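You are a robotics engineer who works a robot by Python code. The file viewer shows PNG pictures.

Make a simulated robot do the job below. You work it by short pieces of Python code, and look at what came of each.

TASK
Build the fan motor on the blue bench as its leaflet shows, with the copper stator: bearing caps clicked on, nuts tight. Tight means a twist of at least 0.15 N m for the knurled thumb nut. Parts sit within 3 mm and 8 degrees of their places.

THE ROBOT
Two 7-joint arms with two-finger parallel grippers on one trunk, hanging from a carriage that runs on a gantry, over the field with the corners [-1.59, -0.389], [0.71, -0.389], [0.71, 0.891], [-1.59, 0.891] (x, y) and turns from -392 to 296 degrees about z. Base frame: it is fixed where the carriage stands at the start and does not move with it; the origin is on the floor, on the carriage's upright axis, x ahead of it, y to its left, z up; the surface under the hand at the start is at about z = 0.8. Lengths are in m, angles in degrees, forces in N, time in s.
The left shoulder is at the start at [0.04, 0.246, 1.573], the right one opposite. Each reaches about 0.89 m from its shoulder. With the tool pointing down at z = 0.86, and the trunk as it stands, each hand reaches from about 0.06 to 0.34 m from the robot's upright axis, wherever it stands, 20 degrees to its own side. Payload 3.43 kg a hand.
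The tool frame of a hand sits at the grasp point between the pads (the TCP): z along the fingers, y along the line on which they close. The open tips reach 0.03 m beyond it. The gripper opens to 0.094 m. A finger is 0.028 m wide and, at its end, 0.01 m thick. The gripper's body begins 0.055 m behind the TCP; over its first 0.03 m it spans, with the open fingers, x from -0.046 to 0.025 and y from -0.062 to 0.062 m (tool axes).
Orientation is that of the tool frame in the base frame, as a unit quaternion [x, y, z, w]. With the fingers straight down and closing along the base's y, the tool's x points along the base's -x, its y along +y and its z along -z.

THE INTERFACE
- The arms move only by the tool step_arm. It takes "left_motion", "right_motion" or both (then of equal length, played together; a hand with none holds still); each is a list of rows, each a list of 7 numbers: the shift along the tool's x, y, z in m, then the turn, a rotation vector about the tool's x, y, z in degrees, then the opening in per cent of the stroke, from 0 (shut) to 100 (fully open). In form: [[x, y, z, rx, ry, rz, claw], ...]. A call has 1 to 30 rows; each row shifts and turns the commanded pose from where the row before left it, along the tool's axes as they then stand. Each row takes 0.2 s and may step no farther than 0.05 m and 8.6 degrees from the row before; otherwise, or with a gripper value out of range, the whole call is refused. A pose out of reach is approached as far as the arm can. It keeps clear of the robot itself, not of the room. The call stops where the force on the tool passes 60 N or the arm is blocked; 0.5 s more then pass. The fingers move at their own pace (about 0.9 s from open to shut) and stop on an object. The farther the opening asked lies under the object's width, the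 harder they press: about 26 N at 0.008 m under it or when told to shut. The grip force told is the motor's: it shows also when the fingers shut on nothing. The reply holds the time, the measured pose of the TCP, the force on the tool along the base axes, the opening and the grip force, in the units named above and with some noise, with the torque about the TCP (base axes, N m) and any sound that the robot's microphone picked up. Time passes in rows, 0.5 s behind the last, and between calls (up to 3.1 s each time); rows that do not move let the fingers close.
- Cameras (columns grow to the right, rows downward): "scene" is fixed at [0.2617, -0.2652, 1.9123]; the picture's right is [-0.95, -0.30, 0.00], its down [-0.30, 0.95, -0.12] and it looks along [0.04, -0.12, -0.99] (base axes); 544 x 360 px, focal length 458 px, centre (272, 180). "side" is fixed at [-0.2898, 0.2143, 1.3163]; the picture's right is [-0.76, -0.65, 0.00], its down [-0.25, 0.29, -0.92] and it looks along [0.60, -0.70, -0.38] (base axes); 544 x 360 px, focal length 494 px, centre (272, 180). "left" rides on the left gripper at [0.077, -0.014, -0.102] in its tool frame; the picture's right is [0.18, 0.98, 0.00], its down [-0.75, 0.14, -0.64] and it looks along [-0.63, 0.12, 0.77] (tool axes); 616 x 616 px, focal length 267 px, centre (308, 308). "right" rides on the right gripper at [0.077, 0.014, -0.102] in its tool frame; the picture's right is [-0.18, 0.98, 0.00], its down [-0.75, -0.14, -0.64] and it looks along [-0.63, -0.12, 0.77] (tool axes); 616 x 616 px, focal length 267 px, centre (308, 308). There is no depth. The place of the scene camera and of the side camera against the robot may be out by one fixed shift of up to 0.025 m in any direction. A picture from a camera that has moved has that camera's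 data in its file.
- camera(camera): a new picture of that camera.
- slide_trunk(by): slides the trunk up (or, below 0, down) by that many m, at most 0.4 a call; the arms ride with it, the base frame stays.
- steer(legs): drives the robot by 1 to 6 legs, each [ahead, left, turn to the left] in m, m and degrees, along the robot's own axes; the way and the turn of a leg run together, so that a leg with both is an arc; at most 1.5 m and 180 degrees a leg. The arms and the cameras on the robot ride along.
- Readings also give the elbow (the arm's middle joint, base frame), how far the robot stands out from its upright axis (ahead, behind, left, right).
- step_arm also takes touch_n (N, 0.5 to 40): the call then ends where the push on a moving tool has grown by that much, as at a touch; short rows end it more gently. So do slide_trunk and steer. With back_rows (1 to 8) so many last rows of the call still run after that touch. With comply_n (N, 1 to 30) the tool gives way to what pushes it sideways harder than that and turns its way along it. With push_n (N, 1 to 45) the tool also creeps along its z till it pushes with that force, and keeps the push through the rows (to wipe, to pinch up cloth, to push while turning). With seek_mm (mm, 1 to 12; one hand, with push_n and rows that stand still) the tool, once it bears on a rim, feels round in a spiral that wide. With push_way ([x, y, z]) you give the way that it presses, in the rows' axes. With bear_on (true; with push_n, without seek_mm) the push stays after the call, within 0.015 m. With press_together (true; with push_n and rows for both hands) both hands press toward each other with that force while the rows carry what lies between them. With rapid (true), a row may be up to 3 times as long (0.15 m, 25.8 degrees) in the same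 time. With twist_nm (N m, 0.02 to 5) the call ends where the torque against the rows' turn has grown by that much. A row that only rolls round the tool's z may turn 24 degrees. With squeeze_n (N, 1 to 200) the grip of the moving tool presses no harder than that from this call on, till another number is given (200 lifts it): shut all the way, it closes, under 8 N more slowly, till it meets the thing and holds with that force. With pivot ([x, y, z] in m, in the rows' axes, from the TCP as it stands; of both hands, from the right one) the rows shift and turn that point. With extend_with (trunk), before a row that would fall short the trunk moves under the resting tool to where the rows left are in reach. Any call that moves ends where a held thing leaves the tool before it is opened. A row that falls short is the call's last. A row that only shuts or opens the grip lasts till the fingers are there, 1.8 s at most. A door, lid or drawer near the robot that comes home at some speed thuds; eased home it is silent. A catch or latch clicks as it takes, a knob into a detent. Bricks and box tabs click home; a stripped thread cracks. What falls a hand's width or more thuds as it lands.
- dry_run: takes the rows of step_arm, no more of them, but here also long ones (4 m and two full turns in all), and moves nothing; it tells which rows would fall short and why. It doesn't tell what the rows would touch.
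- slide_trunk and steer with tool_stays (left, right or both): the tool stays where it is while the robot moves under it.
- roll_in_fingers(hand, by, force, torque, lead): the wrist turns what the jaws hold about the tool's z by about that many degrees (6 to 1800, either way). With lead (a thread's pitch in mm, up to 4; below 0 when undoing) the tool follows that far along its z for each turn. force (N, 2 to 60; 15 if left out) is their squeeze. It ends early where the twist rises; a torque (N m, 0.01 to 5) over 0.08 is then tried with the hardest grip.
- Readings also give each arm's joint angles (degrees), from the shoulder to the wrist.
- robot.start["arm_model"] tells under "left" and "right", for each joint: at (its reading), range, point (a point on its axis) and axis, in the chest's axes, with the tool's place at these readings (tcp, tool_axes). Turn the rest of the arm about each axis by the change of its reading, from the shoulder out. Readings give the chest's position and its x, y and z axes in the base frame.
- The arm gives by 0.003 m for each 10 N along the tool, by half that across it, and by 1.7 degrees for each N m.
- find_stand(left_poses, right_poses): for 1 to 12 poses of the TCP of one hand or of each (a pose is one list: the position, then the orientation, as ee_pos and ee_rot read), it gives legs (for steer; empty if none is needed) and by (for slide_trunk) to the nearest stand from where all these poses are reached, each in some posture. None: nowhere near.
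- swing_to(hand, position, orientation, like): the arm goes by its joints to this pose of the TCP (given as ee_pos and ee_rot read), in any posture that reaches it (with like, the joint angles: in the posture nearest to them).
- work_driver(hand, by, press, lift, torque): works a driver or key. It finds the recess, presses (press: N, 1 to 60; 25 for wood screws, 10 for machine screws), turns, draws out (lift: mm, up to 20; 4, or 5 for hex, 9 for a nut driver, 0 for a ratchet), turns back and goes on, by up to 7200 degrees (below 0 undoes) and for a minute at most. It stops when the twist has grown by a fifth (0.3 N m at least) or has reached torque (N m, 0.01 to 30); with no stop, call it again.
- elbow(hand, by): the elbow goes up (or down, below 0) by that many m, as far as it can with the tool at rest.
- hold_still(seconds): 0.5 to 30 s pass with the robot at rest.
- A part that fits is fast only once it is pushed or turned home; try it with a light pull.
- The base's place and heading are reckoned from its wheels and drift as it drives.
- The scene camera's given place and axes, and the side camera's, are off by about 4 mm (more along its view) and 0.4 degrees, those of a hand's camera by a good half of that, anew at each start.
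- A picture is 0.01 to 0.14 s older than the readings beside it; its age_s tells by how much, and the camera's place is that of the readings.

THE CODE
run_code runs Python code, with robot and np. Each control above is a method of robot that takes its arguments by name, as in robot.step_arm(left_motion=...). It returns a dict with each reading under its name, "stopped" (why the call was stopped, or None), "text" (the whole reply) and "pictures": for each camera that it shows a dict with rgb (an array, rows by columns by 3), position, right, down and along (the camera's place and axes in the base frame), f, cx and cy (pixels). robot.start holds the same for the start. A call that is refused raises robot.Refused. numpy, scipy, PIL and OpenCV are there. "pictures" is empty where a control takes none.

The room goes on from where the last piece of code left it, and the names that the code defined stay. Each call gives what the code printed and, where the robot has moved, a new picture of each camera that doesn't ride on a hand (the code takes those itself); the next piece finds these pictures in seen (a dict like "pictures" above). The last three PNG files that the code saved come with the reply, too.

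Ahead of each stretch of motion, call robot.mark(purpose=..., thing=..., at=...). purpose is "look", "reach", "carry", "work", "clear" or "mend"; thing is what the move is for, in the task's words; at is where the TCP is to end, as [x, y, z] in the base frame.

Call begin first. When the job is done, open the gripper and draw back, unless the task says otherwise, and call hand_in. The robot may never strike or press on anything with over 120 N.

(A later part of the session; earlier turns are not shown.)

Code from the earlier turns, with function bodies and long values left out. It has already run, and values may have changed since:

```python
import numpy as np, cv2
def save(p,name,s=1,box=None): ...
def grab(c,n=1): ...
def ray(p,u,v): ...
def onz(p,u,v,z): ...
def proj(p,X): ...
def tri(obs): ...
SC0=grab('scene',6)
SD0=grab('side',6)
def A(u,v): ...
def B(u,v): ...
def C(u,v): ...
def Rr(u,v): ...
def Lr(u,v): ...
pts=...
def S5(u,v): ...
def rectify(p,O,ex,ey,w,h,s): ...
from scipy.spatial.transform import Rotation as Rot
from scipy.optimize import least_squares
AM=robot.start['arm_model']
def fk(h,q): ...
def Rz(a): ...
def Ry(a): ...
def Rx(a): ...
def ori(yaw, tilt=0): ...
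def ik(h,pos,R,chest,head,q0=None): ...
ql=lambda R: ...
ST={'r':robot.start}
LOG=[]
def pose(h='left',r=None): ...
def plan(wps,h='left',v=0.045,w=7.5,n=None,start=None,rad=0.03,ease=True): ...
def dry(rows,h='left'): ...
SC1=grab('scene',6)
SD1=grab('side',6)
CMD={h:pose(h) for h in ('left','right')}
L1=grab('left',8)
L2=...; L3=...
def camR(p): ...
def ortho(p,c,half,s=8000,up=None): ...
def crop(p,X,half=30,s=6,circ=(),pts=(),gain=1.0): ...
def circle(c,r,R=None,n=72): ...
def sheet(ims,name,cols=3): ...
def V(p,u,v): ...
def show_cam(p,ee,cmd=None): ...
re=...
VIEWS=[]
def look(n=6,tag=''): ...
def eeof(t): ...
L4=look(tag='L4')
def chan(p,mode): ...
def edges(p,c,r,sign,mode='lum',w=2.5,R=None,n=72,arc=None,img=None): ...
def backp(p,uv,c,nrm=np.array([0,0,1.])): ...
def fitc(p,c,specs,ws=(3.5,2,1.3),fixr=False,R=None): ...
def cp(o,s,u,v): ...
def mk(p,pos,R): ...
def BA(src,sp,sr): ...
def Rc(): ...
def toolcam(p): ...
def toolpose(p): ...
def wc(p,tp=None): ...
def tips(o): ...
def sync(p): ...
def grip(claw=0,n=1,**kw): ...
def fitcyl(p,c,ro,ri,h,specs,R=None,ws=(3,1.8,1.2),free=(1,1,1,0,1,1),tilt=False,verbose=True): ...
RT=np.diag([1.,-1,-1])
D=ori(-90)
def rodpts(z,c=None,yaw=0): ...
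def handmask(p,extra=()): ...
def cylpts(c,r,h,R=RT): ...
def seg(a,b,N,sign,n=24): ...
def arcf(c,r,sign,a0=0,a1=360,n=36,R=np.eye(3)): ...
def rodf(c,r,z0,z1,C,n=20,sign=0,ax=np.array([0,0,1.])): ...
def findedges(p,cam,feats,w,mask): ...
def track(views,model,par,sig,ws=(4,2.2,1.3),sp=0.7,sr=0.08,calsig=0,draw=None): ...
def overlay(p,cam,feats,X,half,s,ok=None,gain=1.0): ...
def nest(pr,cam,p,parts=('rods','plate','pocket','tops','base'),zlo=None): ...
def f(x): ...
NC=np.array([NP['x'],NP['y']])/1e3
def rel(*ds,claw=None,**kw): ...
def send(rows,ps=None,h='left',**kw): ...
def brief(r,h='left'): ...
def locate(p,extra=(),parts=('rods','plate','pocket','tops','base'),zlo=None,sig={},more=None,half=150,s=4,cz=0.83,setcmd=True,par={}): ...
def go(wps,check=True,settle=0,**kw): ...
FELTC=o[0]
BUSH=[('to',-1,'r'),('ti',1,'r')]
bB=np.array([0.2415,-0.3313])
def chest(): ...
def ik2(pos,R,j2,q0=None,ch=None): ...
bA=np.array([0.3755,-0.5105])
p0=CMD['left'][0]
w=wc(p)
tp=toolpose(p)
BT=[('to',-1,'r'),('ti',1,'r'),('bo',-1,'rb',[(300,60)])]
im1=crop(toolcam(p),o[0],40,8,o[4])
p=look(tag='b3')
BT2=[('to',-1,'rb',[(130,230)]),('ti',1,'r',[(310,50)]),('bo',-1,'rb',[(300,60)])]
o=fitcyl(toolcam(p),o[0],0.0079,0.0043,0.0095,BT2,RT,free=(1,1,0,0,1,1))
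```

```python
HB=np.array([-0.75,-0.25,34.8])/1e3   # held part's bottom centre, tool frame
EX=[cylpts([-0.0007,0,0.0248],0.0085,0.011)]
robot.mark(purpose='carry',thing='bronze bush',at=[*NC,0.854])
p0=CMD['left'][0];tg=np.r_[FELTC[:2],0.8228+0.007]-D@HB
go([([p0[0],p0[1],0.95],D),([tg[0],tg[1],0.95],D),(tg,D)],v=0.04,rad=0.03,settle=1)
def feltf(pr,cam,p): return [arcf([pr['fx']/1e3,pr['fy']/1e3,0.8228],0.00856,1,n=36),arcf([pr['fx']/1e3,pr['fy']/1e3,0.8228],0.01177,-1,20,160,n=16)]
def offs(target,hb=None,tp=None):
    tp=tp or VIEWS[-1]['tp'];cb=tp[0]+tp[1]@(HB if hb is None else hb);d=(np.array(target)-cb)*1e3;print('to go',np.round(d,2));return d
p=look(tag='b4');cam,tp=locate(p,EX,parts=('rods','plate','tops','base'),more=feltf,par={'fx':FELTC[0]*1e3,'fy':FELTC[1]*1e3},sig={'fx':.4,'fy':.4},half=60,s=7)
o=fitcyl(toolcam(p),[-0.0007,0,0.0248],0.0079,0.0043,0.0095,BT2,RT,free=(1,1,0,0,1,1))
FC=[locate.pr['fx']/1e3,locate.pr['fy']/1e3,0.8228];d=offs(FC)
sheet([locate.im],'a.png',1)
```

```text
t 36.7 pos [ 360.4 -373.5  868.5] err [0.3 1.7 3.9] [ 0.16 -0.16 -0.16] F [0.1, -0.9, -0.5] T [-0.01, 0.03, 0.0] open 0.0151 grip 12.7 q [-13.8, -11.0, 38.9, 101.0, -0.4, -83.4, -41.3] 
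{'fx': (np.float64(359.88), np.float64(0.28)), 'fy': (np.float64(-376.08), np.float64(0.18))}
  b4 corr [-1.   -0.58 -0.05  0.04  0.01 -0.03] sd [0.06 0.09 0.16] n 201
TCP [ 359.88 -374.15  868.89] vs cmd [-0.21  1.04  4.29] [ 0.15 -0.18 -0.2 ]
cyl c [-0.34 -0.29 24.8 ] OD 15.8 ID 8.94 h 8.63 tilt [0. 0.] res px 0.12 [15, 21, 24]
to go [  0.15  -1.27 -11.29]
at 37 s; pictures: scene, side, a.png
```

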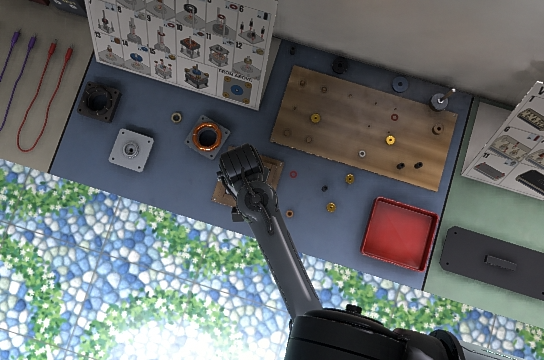

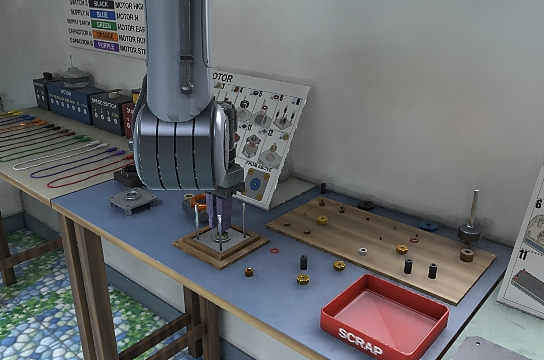

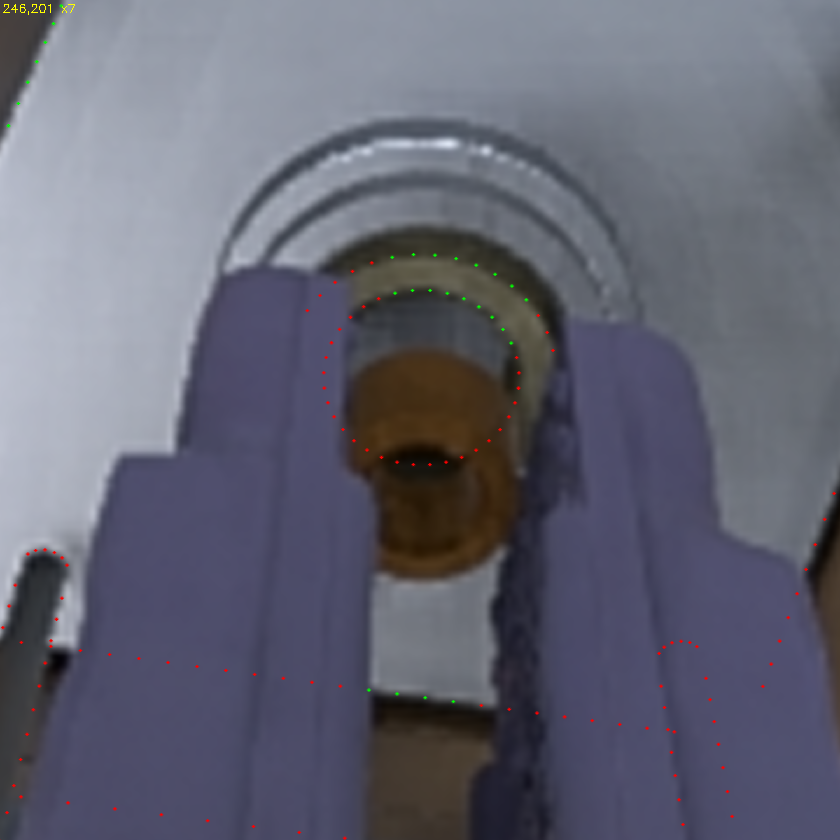

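```python
for t in LOG[1:]:
    g=lambda k:np.array(eval(re.search(k+r': (.*)',t).group(1)))
    a,b,_=fk('left',g('left_joint angles'))
    print(g('time'),g('chest position'),g('right_ee_pos'),np.round((g('chest position')+g('chest axes').T@a-g('left_ee_pos'))*1e3,1))
r=rel((d[0],d[1],-4),(0,0,-3),(0,0,-1.5),(0,0,0))
p=look(tag='b5');cam,tp=locate(p,EX,parts=('rods','plate','tops','base'),more=feltf,par={'fx':FC[0]*1e3,'fy':FC[1]*1e3},half=45,s=9)
d=offs(FC);sheet([locate.im],'a.png',1)
```

```text
8.6 [-0.0764 -0.1288  1.573 ] [-0.381  -0.435   1.1793] [ 1.4  0.8 -1.6]
10.5 [-0.0763 -0.1288  1.573 ] [-0.381  -0.4349  1.1792] [-1.1 -0.3 -0.8]
12.1 [-0.0763 -0.1288  1.573 ] [-0.3809 -0.4349  1.1792] [-1.4  0.2  0.5]
16.0 [-0.0751 -0.1291  1.4623] [-0.3809 -0.4344  1.0693] [ 0.6 -1.  -1.5]
17.8 [-0.0751 -0.1291  1.4623] [-0.3809 -0.4345  1.0693] [ 1.  -0.9 -1.8]
20.9 [-0.0754 -0.1284  1.4613] [-0.3808 -0.4346  1.0693] [ 1.3  0.  -1.6]
22.3 [-0.0755 -0.1283  1.4613] [-0.3809 -0.4345  1.0692] [ 0.6  0.2 -1.4]
22.9 [-0.0755 -0.1283  1.4613] [-0.381  -0.4344  1.0693] [ 0.2  0.  -1.1]
23.8 [-0.0754 -0.1283  1.4612] [-0.3809 -0.4344  1.0692] [ 0.1 -0.1 -1.6]
25.1 [-0.0754 -0.1283  1.4612] [-0.3809 -0.4344  1.0692] [ 0.2  1.3 -0.7]
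25.6 [-0.0755 -0.1283  1.4613] [-0.381  -0.4345  1.0693] [ 0.9 -0.6 -2.1]
26.9 [-0.0755 -0.1283  1.4613] [-0.3809 -0.4345  1.0693] [-0.8  0.5 -0.7]
28.1 [-0.0754 -0.1283  1.4613] [-0.3809 -0.4345  1.0693] [-0.6  0.3 -0.8]
29.3 [-0.0754 -0.1283  1.4613] [-0.3809 -0.4345  1.0693] [ 0.3 -0.5 -1.2]
31.8 [-0.0755 -0.1283  1.4613] [-0.3809 -0.4345  1.0693] [ 0.2 -0.7 -0.6]
32.9 [-0.0755 -0.1283  1.4613] [-0.3809 -0.4344  1.0693] [-1.2 -0.2 -1.1]
34.0 [-0.0754 -0.1283  1.4613] [-0.3809 -0.4345  1.0693] [-1.1 -0.3 -1. ]
36.7 [-0.0755 -0.1283  1.4613] [-0.3809 -0.4345  1.0693] [ 0.1  0.2 -2. ]
t 37.5 pos [ 360.7 -376.5  858.4] err [ 0.7 -1.1 -2. ] [ 0.16 -0.16 -0.16] F [0.1, 0.4, 0.2] T [0.02, -0.02, 0.01] open 0.0151 grip 12.8 q [-13.3, -10.5, 38.6, 99.0, -0.3, -82.0, -41.0] 
  b5 corr [-0.62 -0.68  0.96  0.01 -0.01 -0.03] sd [0.06 0.07 0.14] n 199
TCP [ 360.06 -376.99  859.22] vs cmd [ 0.04 -1.57 -1.17] [ 0.21 -0.15 -0.23]
to go [-0.02  1.53 -1.61]
at 38 s; pictures: scene, side, a.png
```

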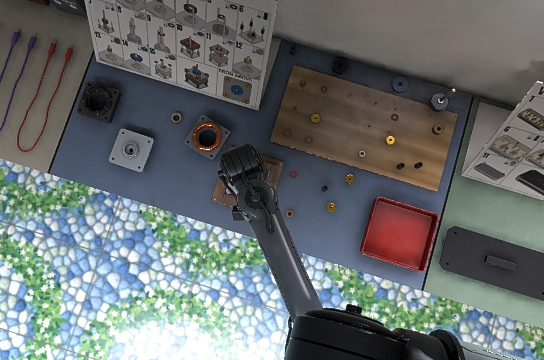

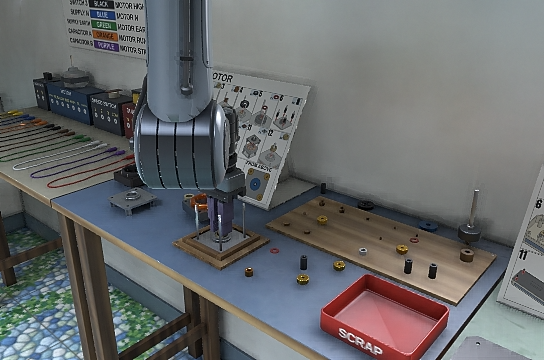

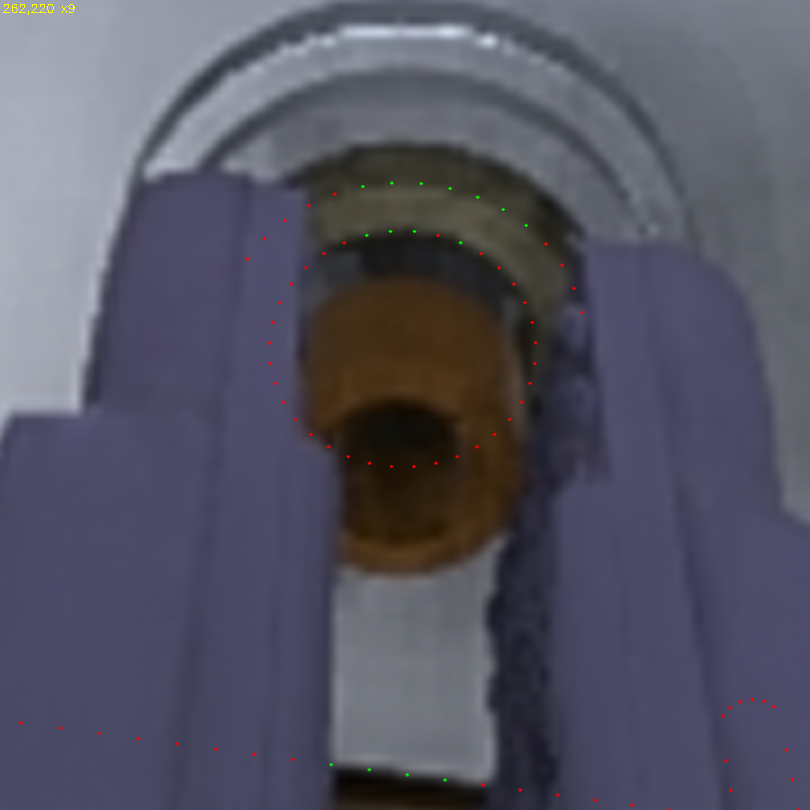

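```python
p=look(tag='b5b');cam,tp=locate(p,EX,parts=('rods','plate','tops','base'),more=feltf,par={'fx':FC[0]*1e3,'fy':FC[1]*1e3},half=45,s=9)
print(p['position'],VIEWS[-2]['position'],p['age_s'])
o=fitcyl(toolcam(p),[-0.0007,0,0.0248],0.0079,0.0043,0.0095,BT2,RT,free=(1,1,0,0,1,1));print(o[4][2][0])
d=offs(FC);print(LOG[-1])
```

```text
b5b corr [-0.61 -0.67  0.97  0.01 -0.01 -0.03] sd [0.06 0.07 0.14] n 200
TCP [ 360.07 -376.98  859.23] vs cmd [0.   0.01 0.01] [ 0.22 -0.15 -0.23]
[ 0.3468 -0.2995  0.9604] [ 0.3468 -0.2995  0.9604] 0.027
cyl c [-0.44 -0.28 24.8 ] OD 15.8 ID 9.34 h 8.92 tilt [0. 0.] res px 0.14 [16, 21, 25]
[-0.00044404 -0.00027851  0.03371944]
to go [-0.02  1.52 -1.62]
time: 37.5
left_ee_pos: [0.3607, -0.3765, 0.8584]
left_ee_rot: [0.708, 0.706, 0.002, 0.0]
left_wrist_force: [0.1, 0.4, 0.2]
left_ft_torque: [0.02, -0.02, 0.01]
left_opening: 0.0151
left_grasp_force: 12.8
left_joint angles: [-13.3, -10.5, 38.6, 99.0, -0.3, -82.0, -41.0]
left_elbow: [0.1261, -0.1095, 1.1302]
right_ee_pos: [-0.3809, -0.4345, 1.0693]
right_ee_rot: [0.688, 0.704, -0.12, 0.126]
right_wrist_force: [0.4, 0.1, 0.0]
right_ft_torque: [0.03, 0.0, -0.01]
right_opening: 0.0937
right_grasp_force: 0.1
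right_joint angles: [2.2, 76.0, -32.4, 139.1, -62.4, -46.0, 129.1]
right_elbow: [-0.6436, -0.2099, 1.3649]
left joints allow a turn about the tool's z of: [260.0, -60.0]
trunk travel left (down, up): [-0.616, 0.165]
robot x, y, heading: [-0.0781, -0.1272, -88.9]
stands out: [0.323, 0.094, 0.484, 0.648]
chest position: [-0.0754, -0.1283, 1.4613]
chest axes: [[0.0216, -0.9998, 0.0], [0.9998, 0.0216, 0.0], [0.0, 0.0, 1.0]]
at 38 s; pictures: none, as the robot has not moved
```

```python
HB=np.array([-0.6,-0.27,34.6])/1e3
d=offs(FC)
r=rel((d[0],d[1],-0.6))
p=look(tag='b6');cam,tp=locate(p,EX,parts=('rods','plate','tops','base'),more=feltf,par={'fx':FC[0]*1e3,'fy':FC[1]*1e3},half=45,s=9)
d=offs(FC);im=locate.im
if np.hypot(d[0],d[1])<0.45:
    r=rel((d[0],d[1],-1.5),(0,0,-1.5),(0,0,-1.2),(0,0,d[2]+4.2-3.6),touch_n=5)
    p=look(tag='b7');cam,tp=locate(p,EX,parts=('rods','plate','tops','base'),more=feltf,par={'fx':FC[0]*1e3,'fy':FC[1]*1e3},half=45,s=9);d=offs(FC)
sheet([im,locate.im],'a.png',2)
```

```text
to go [ 0.    1.37 -1.82]
t 37.9 pos [ 361.3 -374.5  858.1] err [ 1.2  1.1 -0.5] [ 0.16 -0.16 -0.16] F [0.5, -0.7, 0.4] T [0.01, 0.0, 0.03] open 0.0151 grip 12.5 q [-13.3, -10.6, 39.0, 98.8, -0.4, -81.9, -41.2] 
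  b6 corr [-0.74 -0.87  0.27  0.01  0.   -0.03] sd [0.05 0.07 0.14] n 194
TCP [ 360.88 -375.68  858.3 ] vs cmd [ 0.82 -0.08 -0.32] [ 0.24 -0.18 -0.19]
to go [-0.84  0.06 -0.9 ]
at 38 s; pictures: scene, side, a.png
```

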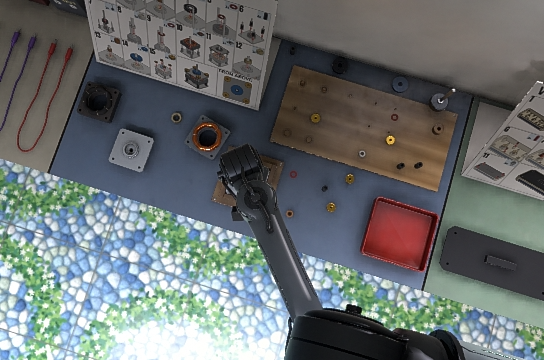

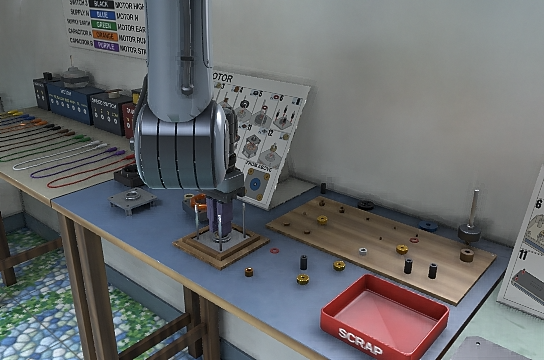

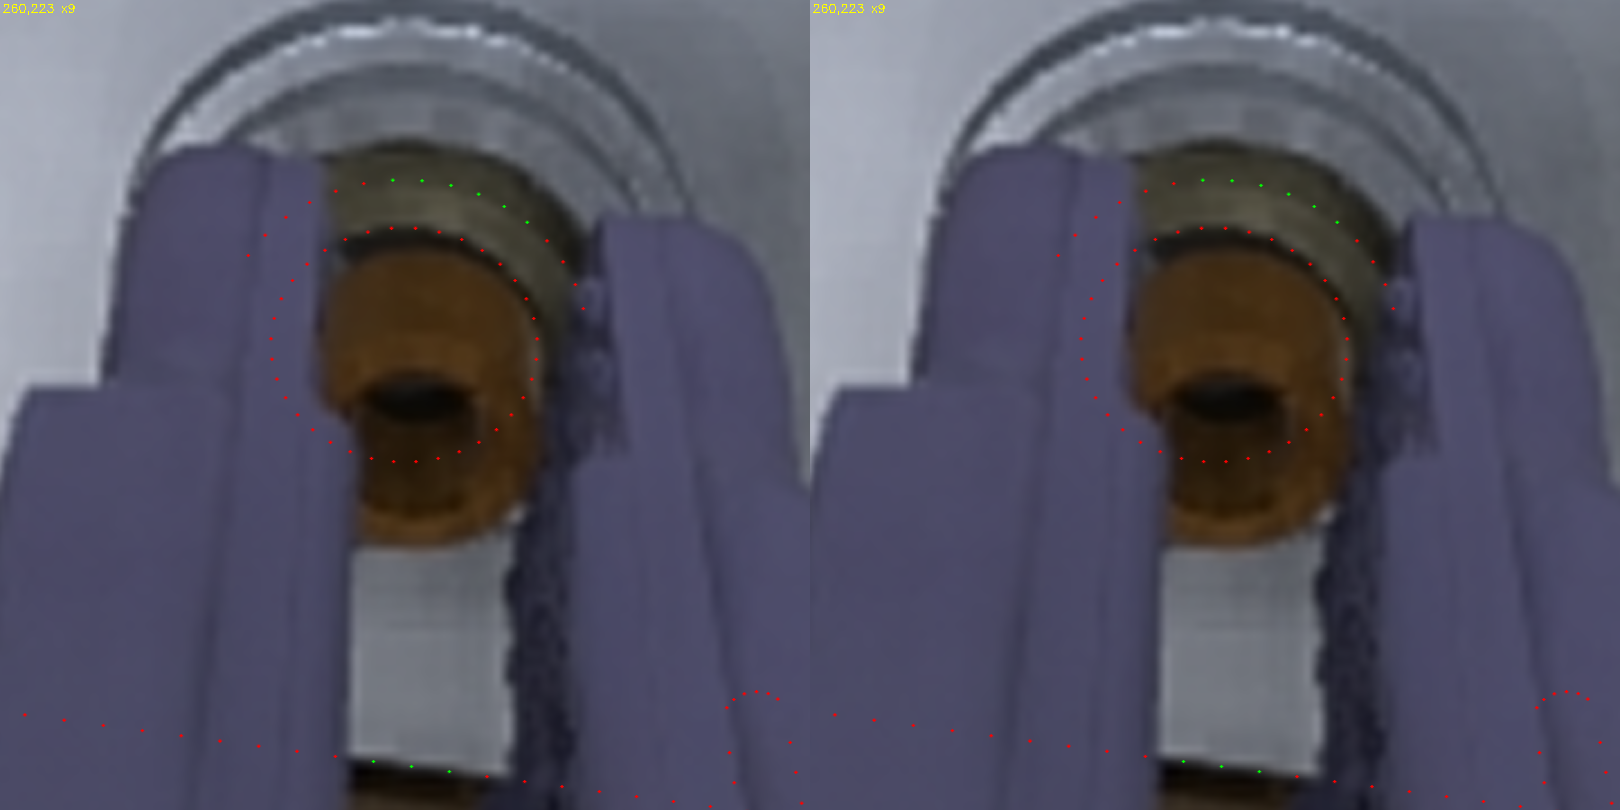

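```python
r=rel((-0.7,0,0),(0,0,-1.2),(0,0,-1.5),(0,0,-1.6),touch_n=5)
p=look(tag='b7');cam,tp=locate(p,EX,parts=('rods','plate','tops','base'),more=feltf,par={'fx':FC[0]*1e3,'fy':FC[1]*1e3},half=45,s=9);d=offs(FC)
sheet([locate.im],'a.png',1)
```

```text
t 39.3 pos [ 361.3 -374.3  852.4] err [ 1.1  1.4 -1.6] [ 0.24 -0.08 -0.16] F [-0.1, -0.6, -0.4] T [0.03, 0.0, -0.02] open 0.0151 grip 12.7 q [-13.1, -10.5, 39.1, 98.0, -0.5, -81.3, -41.3] 
  b7 corr [-0.27 -0.46  0.59  0.01  0.01 -0.02] sd [0.05 0.07 0.13] n 191
TCP [ 361.38 -375.23  853.89] vs cmd [ 1.19  0.46 -0.11] [ 0.25 -0.1  -0.23]
to go [-1.28 -0.4   3.51]
at 39 s; pictures: scene, side, a.png
```

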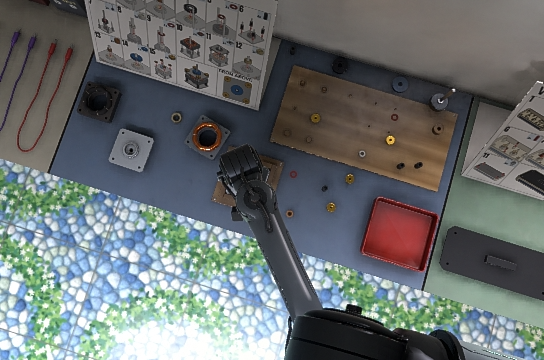

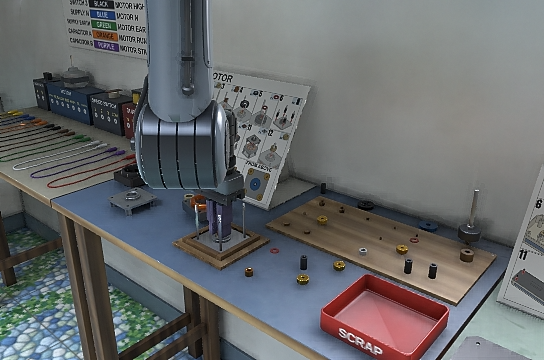

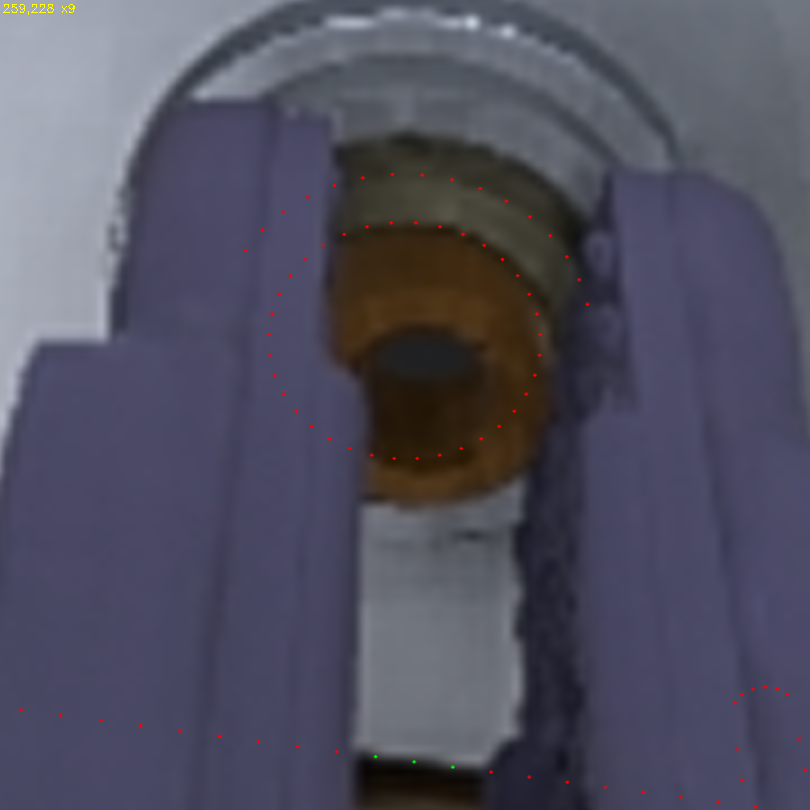

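```python
robot.mark(purpose='clear',thing='bronze bush',at=[0.36,-0.376,0.88])
grip(30)
p0=CMD['left'][0]
go([(p0+[0,0,0.025],D,36)],v=0.02)
p=look(tag='b8');cam,tp=locate(p,parts=('rods','plate','tops','base'))
o=fitcyl(cam,[*NC,0.8228],0.0078,0.0050,0.009,[('to',-1,'rg'),('ti',1,'r')],free=(1,1,0,1,1,0))
sheet([crop(cam,[*NC,0.822],45,9,o[4]),crop(cam,[*NC,0.822],45,9)],'a.png',2)
# the corner with the black cap, from earlier views
ims=[crop(wc(L2),[0.23,-0.72,0.80],50,6,gain=1.5),crop(wc(L1),[0.29,-0.72,0.80],50,6,gain=1.5),crop(wc(L2),[0.07,-0.72,0.80],50,6,gain=1.5),crop(wc(L1),[-0.02,-0.70,0.83],50,6,gain=1.5)]
sheet(ims,'b.png',2)
```

```text
t 40.1 pos [ 361.2 -374.3  852.3] err [-0.2  0.9 -1.6] [ 0.16 -0.16 -0.16] F [-0.8, 0.2, 1.0] T [-0.03, 0.01, 0.02] open 0.029 grip 0.0 q [-13.2, -10.5, 39.1, 98.0, -0.5, -81.2, -41.2] 
t 41.2 pos [ 359.6 -372.7  879.4] err [-1.8  2.5  0.5] [ 0.16 -0.16 -0.16] F [0.6, -0.2, 0.2] T [-0.01, 0.01, 0.0] open 0.0341 grip 0.0 q [-14.0, -11.2, 38.9, 103.0, -0.6, -85.1, -41.1] 
  b8 corr [ 0.09 -1.04  0.13  0.01  0.01 -0.03] sd [0.07 0.09 0.17] n 187
TCP [ 359.81 -374.76  879.41] vs cmd [-1.56  0.47  0.52] [ 0.2  -0.21 -0.19]
cyl c [ 361.25 -376.59  822.8 ] OD 15.88 ID 10.64 h 9.0 tilt [0. 0.] res px 0.13 [72, 72]
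at 41 s; pictures: scene, side, a.png, b.png
```

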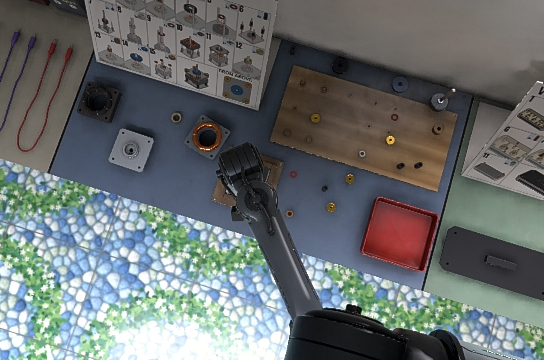

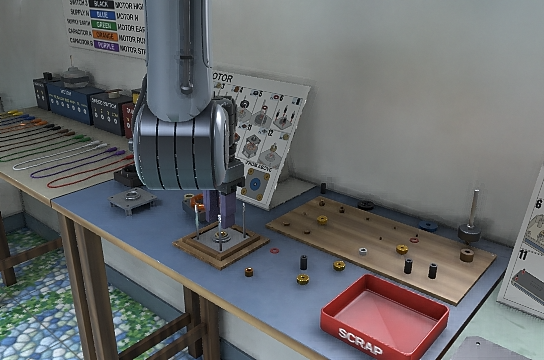

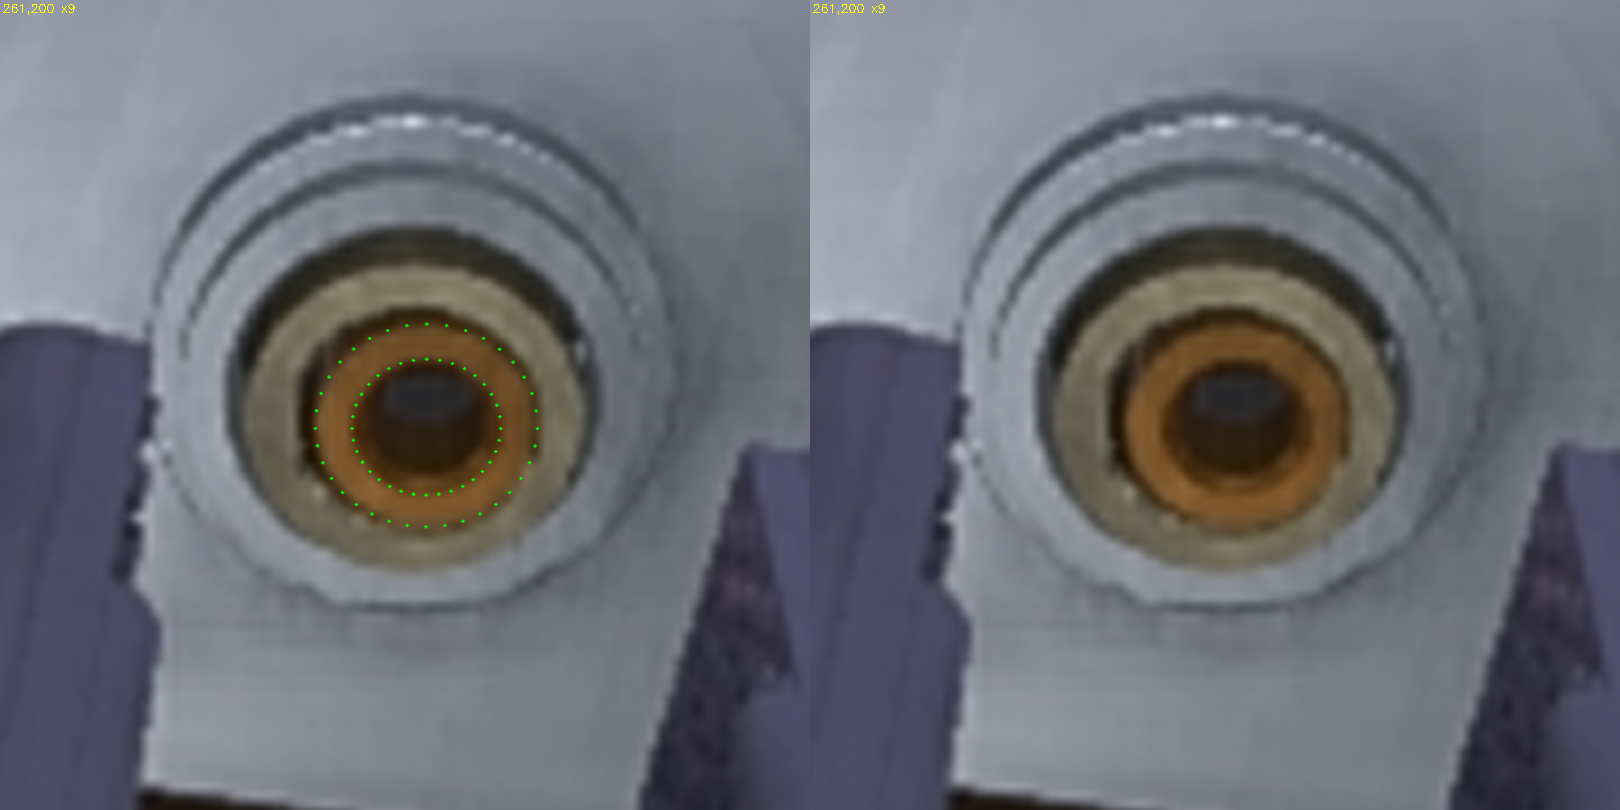

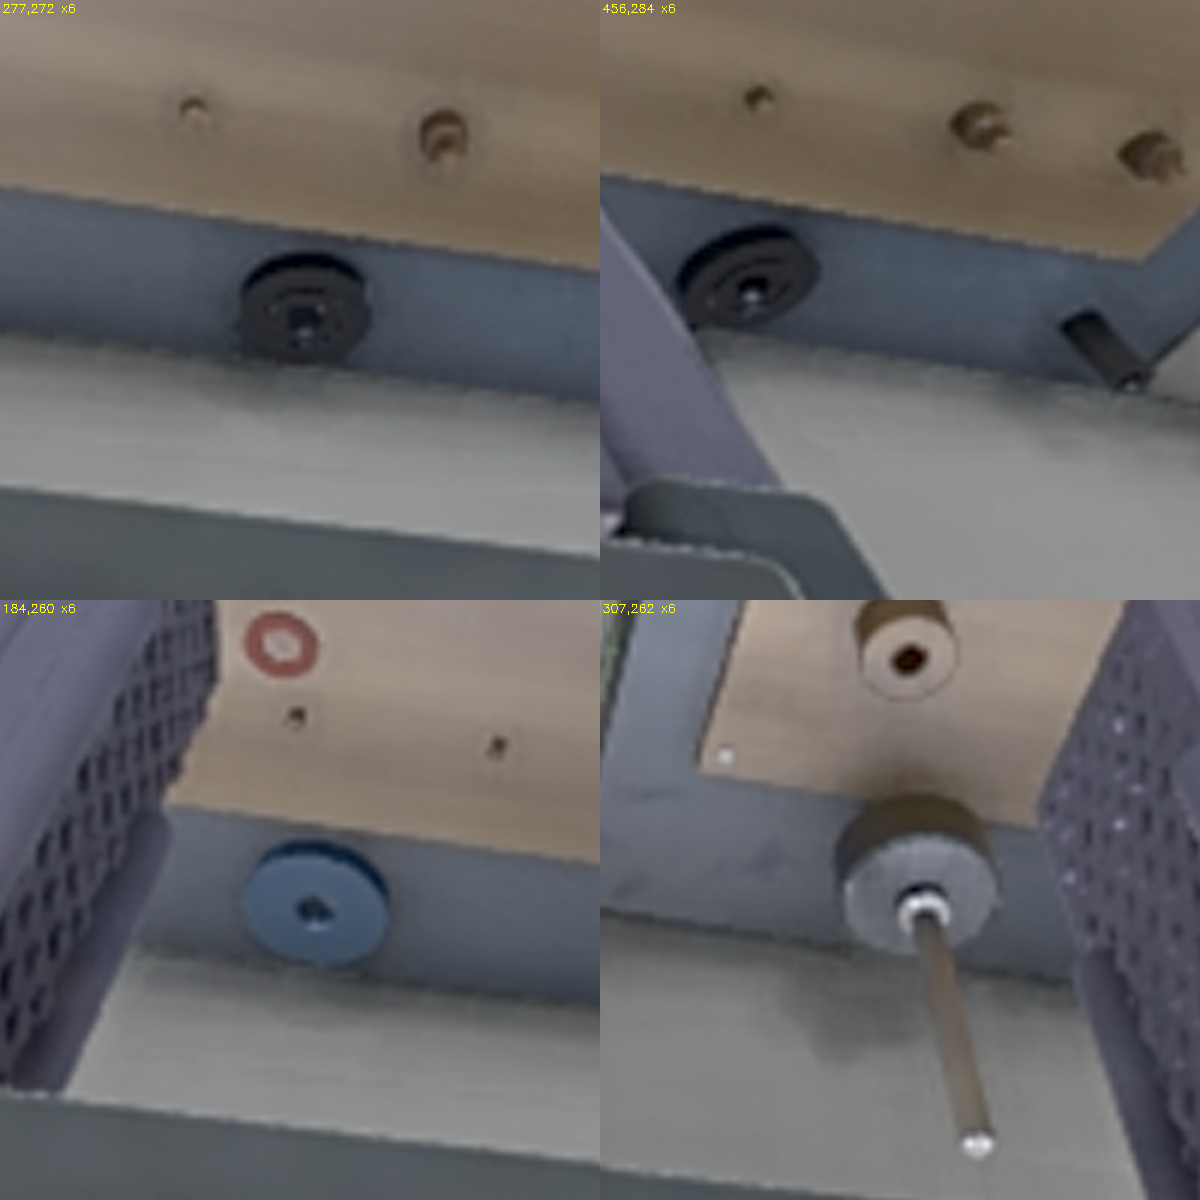

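```python
BUSHC=o[0]
a=crop(L4,np.array([575,570]),42,8,gain=1.5);b=crop(SD1,np.array([130,45]),42,8)
sheet([a,b],'a.png',2)
for nm,pp,uv in (('L2',L2,cp((277,272),6,100,343)),('L2',L2,cp((277,272),6,550,395)),('L1',L1,cp((456,284),6,300,358)),('L2b',L2,cp((184,260),6,500,385)),('L1r',L1,cp((307,262),6,100,318))):
    print(nm,np.round(onz(wc(pp),*uv,0.800),4))
for q in (L1,L2): fitcyl(wc(q),[0.231,-0.716,0.809],0.0195,0.005,0.009,[('to',1,'b',[(170,10)]),('bo',1,'b',[(20,160)])],free=(1,1,0,1,0,1))
fitcyl(wc(L2),[0.076,-0.716,0.809],0.0195,0.005,0.009,[('to',-1,'b',[(20,160)]),('to',-1,'br',[(170,10)])],free=(1,1,0,1,0,0));
```

```text
L2 [ 0.1741 -0.7465  0.8   ]
L2 [ 0.3136 -0.7439  0.8   ]
L1 [ 0.3062 -0.7433  0.8   ]
L2b [ 0.1268 -0.7426  0.8   ]
L1r [-0.0637 -0.7423  0.8   ]
cyl c [ 225.47 -715.49  809.  ] OD 43.57 ID 10.0 h 3.23 tilt [0. 0.] res px 0.3 [40, 29]
cyl c [ 229.16 -717.67  809.  ] OD 38.93 ID 10.0 h 7.36 tilt [0. 0.] res px 0.13 [37, 29]
cyl c [  74.74 -715.11  809.  ] OD 38.99 ID 10.0 h 9.0 tilt [0. 0.] res px 0.18 [27, 41]
at 41 s; pictures: a.png
```

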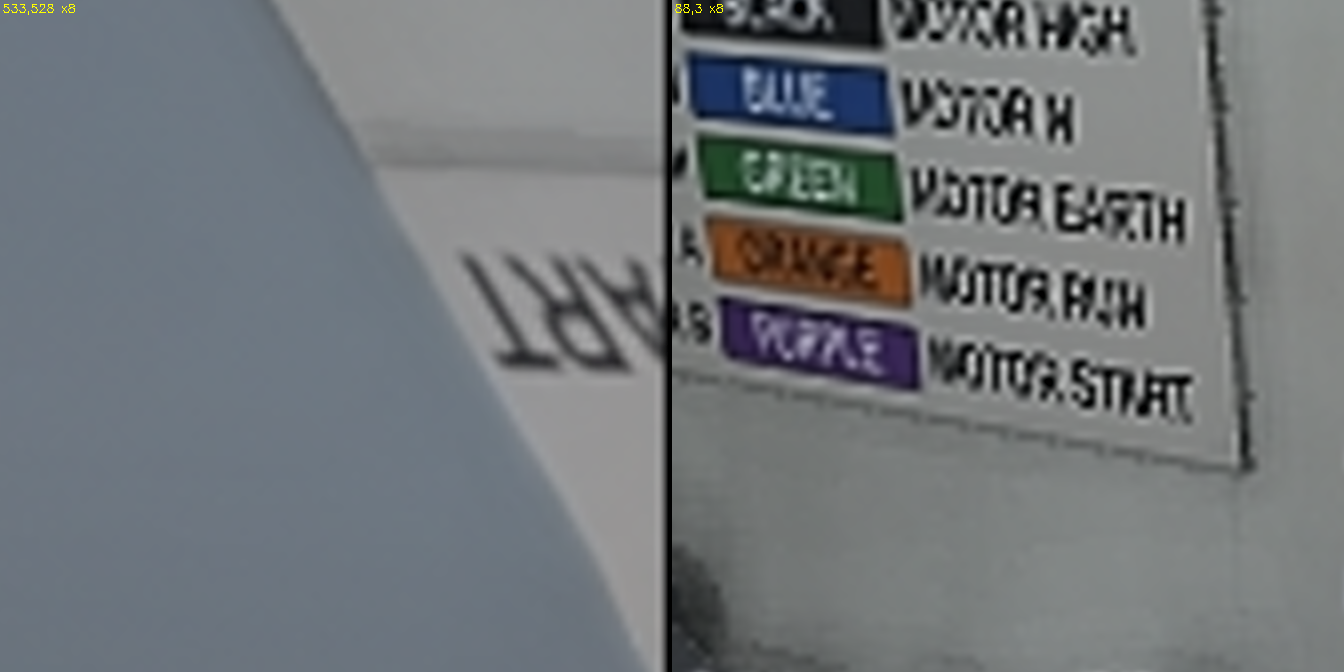

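```python
known={'feltA':[0.4733,-0.2903,0.810],'feltB':[0.5728,-0.4715,0.810],'bushA':[0.3755,-0.5105,0.810],'bushB':[0.2422,-0.3313,0.810],'redA':[0.2606,-0.4248,0.8015],'redB':[0.0646,-0.6315,0.809],'nut1':[0.2487,-0.5698,0.819],'nut2':[0.0617,-0.5708,0.819],'nut3':[0.1276,-0.453,0.811],'nut4':[0.1516,-0.3741,0.811],'white':[0.1172,-0.5195,0.8155],'pocket':[*NC,0.8203]}
FIX={}
for i,nm in enumerate(('scene','side')):
    base=(SC0,SD0)[i]
    def cm(x): return mk(base,base['position']+x[:3]/1e3,camR(base)@Rot.from_rotvec(np.radians(x[3:])).as_matrix())
    s=least_squares(lambda x:np.r_[np.concatenate([(proj(cm(x),X)-pts[k][i][1:])/0.4 for k,X in known.items()]),(x[:3]-[3.5,0,-15])/6,x[3:]/0.4],np.zeros(6),loss='soft_l1')
    FIX[nm]=(cm(s.x)['position'],camR(cm(s.x)));print(nm,np.round(s.x,2),np.round(np.std(s.fun[:-6])*0.4,2))
def fixed(nm,n=4): return mk(grab(nm,n),*FIX[nm])
SDc=mk(SD1,*FIX['side']);SCc=mk(SC1,*FIX['scene'])
print(tri([(wc(L4),*cp((533,528),8,497,310)),(SDc,*cp((88,3),8,514,400))]))
P={}
for k,o_ in pts.items():
    P[k]=tri([(SCc,*o_[0][1:]),(SDc,*o_[1][1:])])[0];print(k,np.round(P[k],4))
```

```text
scene [  5.18   0.32 -12.48   0.02   0.17   0.17] 0.21
side [  0.43   7.24 -10.69  -0.13   0.03  -0.13] 0.24
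(array([ 1.0626996 , -0.75478167,  1.07111507]), [array([-0.1, -0.1]), array([-0., -0.])])
feltA [ 0.4732 -0.2902  0.8103]
feltB [ 0.5733 -0.4725  0.8099]
bushA [ 0.375  -0.511   0.8101]
bushB [ 0.2414 -0.3303  0.8109]
redA [ 0.2607 -0.4245  0.8009]
redB [ 0.0648 -0.6315  0.8084]
nut1 [ 0.2492 -0.5689  0.82  ]
nut2 [ 0.0618 -0.5713  0.8186]
nut3 [ 0.1278 -0.4531  0.8113]
nut4 [ 0.1513 -0.3742  0.8111]
sp1 [ 0.1796 -0.412   0.826 ]
sp2 [ 0.0231 -0.5162  0.8324]
sp3 [-0.0172 -0.5299  0.8328]
sp4 [ 0.3516 -0.7173  0.8249]
white [ 0.1174 -0.5196  0.8155]
capK [ 0.2299 -0.719   0.8081]
capB [ 0.0738 -0.7168  0.8073]
rotor_top [-0.0214 -0.6896  0.9243]
rotor_body [-0.0217 -0.6894  0.8446]
pocket [ 0.3594 -0.3758  0.819 ]
stator [ 0.4816 -0.4449  0.8377]
plate [ 0.6448 -0.363   0.832 ]
holder [-0.0408 -0.63    0.8248]
at 41 s; pictures: none, as the robot has not moved
```

```python
RK=ori(-90,14)
Pc=np.array([0.2298,-0.7178,0.804]);G=Pc-RK@np.array([0.002,0,0.03]);print(G)
robot.mark(purpose='reach',thing='black bearing cap',at=[float(x) for x in G])
p0=CMD['left'][0]
go([([p0[0],p0[1],0.95],D,40),(G-RK[:,2]*0.11,RK,58),(G-RK[:,2]*0.025,RK,58)],v=0.045,rad=0.04)
p=look(tag='k1');w=wc(p);tp=toolpose(p);print(np.round(tp[0]*1e3,1))
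CAPK=[('to',1,'b',[(170,10)]),('bo',1,'b',[(20,160)]),('to',-1,'b',[(30,150)])]
o=fitcyl(w,[0.2298,-0.7178,0.808],0.0195,0.005,0.008,CAPK,free=(1,1,0,1,0,1),ws=(5,3,1.5))
sheet([crop(w,o[0],50,7,o[4],gain=1.5),p['rgb']],'a.png',2)
```

```text
[ 0.2298     -0.71248293  0.83359272]
t 44.4 pos [ 231.3 -704.7  856.7] err [ 1.5  1.7 -1.2] [ 0.03 -0.38 -0.44] F [0.5, 0.1, 0.1] T [0.01, -0.02, -0.02] open 0.0539 grip 0.0 q [23.0, -1.9, 11.1, 53.1, 7.0, -61.3, -18.6] 
[ 231.2 -704.9  856.7]
cyl c [ 230.55 -717.27  808.  ] OD 38.6 ID 10.0 h 7.52 tilt [0. 0.] res px 0.11 [27, 29, 23]
at 44 s; pictures: scene, side, a.png
```

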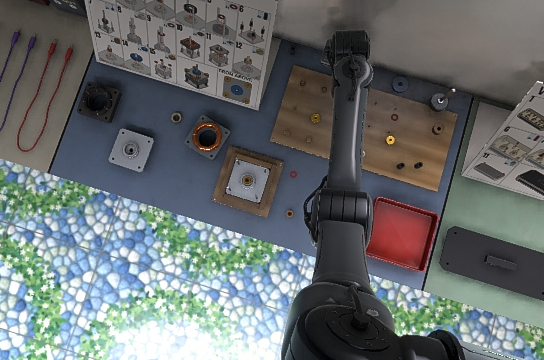

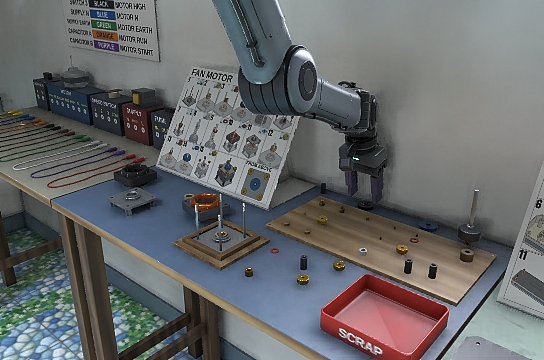

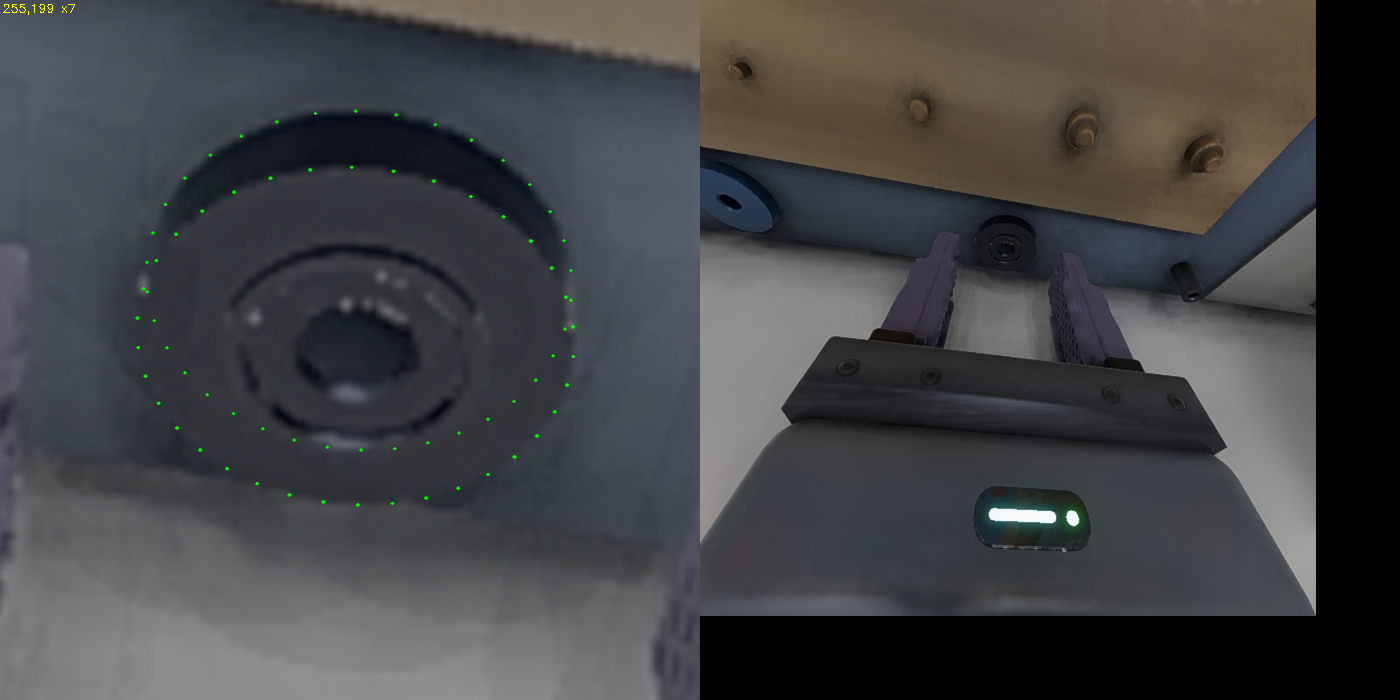

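```python
CMD['left']=(tp[0],CMD['left'][1])
Pc=np.array([o[0][0],o[0][1],0.8036]);G=Pc-RK@np.array([0.002,0,0.03])
go([(G,RK,56)],v=0.008,touch_n=4)
p=look(tag='k2');w=wc(p);tp=toolpose(p);print(np.round(tp[0]*1e3,1))
o=fitcyl(w,o[0],0.0193,0.005,0.0075,CAPK,free=(1,1,0,1,0,1))
print('cap top in tool',np.round(tp[1].T@(o[0]-tp[0])*1e3,2))
sheet([crop(w,o[0],70,6,o[4],gain=1.5)],'a.png',1)
```

```text
t 46.3 pos [ 229.4 -711.4  832.7] err [-1.2  0.6 -0.5] [ 0.03 -0.38 -0.44] F [0.0, -0.2, -0.1] T [0.0, -0.03, 0.01] open 0.0528 grip 0.1 q [27.0, -1.1, 11.6, 42.8, 6.1, -55.3, -17.8] 
[ 229.9 -711.9  833.2]
cyl c [ 230.1  -717.75  808.  ] OD 39.01 ID 10.0 h 7.65 tilt [0. 0.] res px 0.2 [28, 29, 23]
cap top in tool [ 0.42  0.09 25.89]
at 46 s; pictures: scene, side, a.png
```

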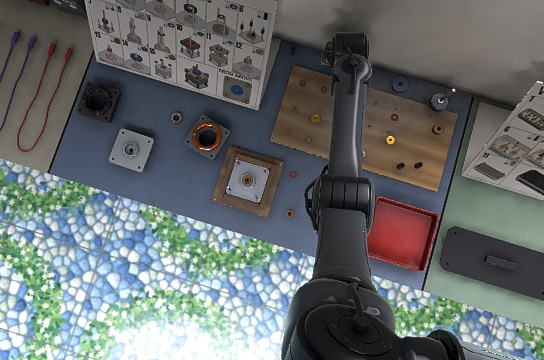

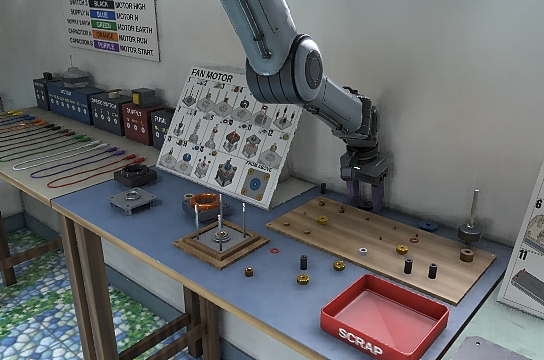

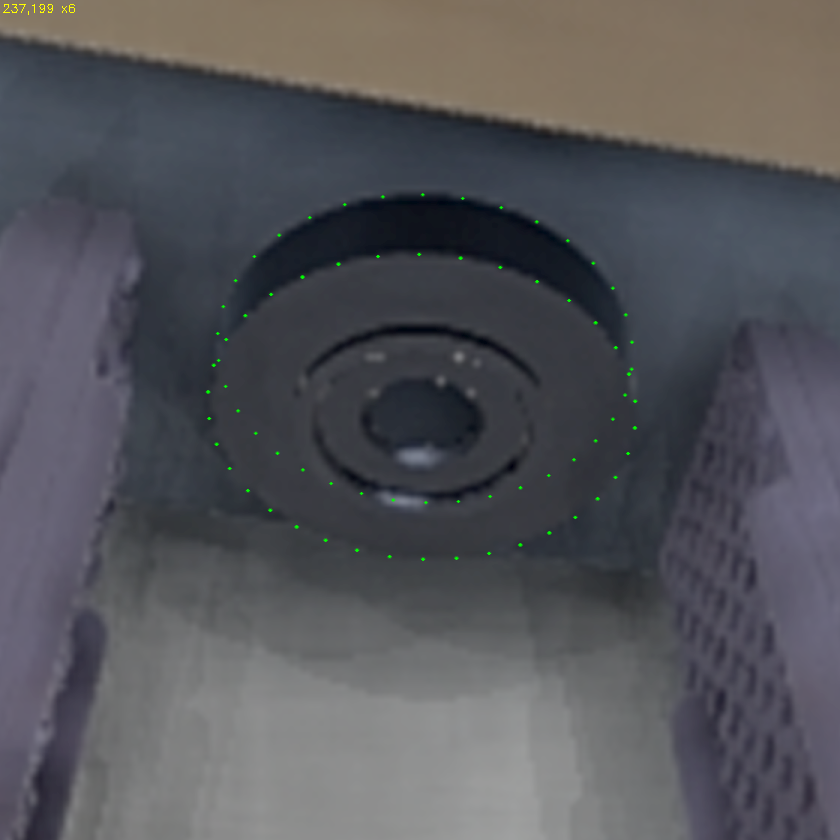

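```python
grip(0,squeeze_n=24)
p=look(tag='k3');tpk=toolpose(p)
RKt=RT@Ry(0)  # placeholder
up=tpk[1].T@np.array([0,0,1.]);xx=np.array([1.,0,0]);xx-=up*(xx@up);xx/=np.linalg.norm(xx);RKt=np.array([xx,np.cross(up,xx),up]).T
CK=[('to',1,'b',[(140,220)]),('bo',1,'b',[(305,55)]),('to',-1,'b',[(305,55)])]
ok_=fitcyl(toolcam(p),tp[1].T@(o[0]-tp[0]),0.0194,0.005,0.0076,CK,RKt,free=(1,1,0,0,0,1))
im1=crop(toolcam(p),ok_[0],60,6,ok_[4],gain=1.6)
HB=ok_[0]-up*0.0078;print(np.round(HB*1e3,2))
RN=ori(-45,14)
tg=np.r_[NC,0.8228+0.008]-RN@HB
robot.mark(purpose='carry',thing='black bearing cap',at=[float(tg[0]),float(tg[1]),0.85])
p0=CMD['left'][0]
go([(p0+[0,0.012,0.05],RK),([0.27,-0.58,0.95],ori(-75,14)),([tg[0],tg[1],0.95],RN),(tg,RN)],v=0.04,rad=0.03)
p=look(tag='k4')
EX=[cylpts(ok_[0],0.020,0.009,RKt)]
cam,tp=locate(p,EX,parts=('rods','plate','tops','base'),half=130,s=4)
ok2=fitcyl(toolcam(p),ok_[0],0.0194,0.005,0.0076,[('to',1,'b',[(140,220)]),('bo',1,'b',[(305,55)]),('to',-1,'b',[(305,55)])],RKt,free=(1,1,0,0,0,1))
d=offs([*NC,0.8228])
sheet([im1,locate.im],'a.png',2)
```

```text
t 47.5 pos [ 229.2 -711.4  832.6] err [-1.4  0.6 -0.6] [ 0.03 -0.38 -0.44] F [-0.5, 0.1, -0.2] T [-0.01, 0.02, -0.01] open 0.0381 grip 26.1 q [27.0, -1.1, 11.6, 42.8, 6.1, -55.2, -17.8] 
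cyl c [ 0.41 -0.15 25.89] OD 38.8 ID 10.0 h 7.72 tilt [0. 0.] res px 0.13 [16, 23, 22]
[ 2.29 -0.19 33.46]
t 51.6 pos [ 356.8 -372.4  864.8] err [ 0.7 -0.7  1. ] [-0.03 -0.07 -0.42] F [-0.3, -0.5, -0.7] T [0.01, 0.0, 0.02] open 0.0381 grip 25.8 q [-27.4, -3.3, 28.0, 105.1, -13.1, -65.0, 30.6] 
  k4 corr [-0.63 -0.14  0.64  0.03  0.    0.04] sd [0.09 0.08 0.2 ] n 182
TCP [ 356.81 -372.2   865.68] vs cmd [ 0.75 -0.46  1.86] [ 0.04 -0.02 -0.35]
cyl c [ 0.49 -0.12 25.89] OD 38.8 ID 10.0 h 7.45 tilt [0. 0.] res px 0.27 [14, 15, 12]
to go [-0.73  0.46 -9.86]
at 52 s; pictures: scene, side
```

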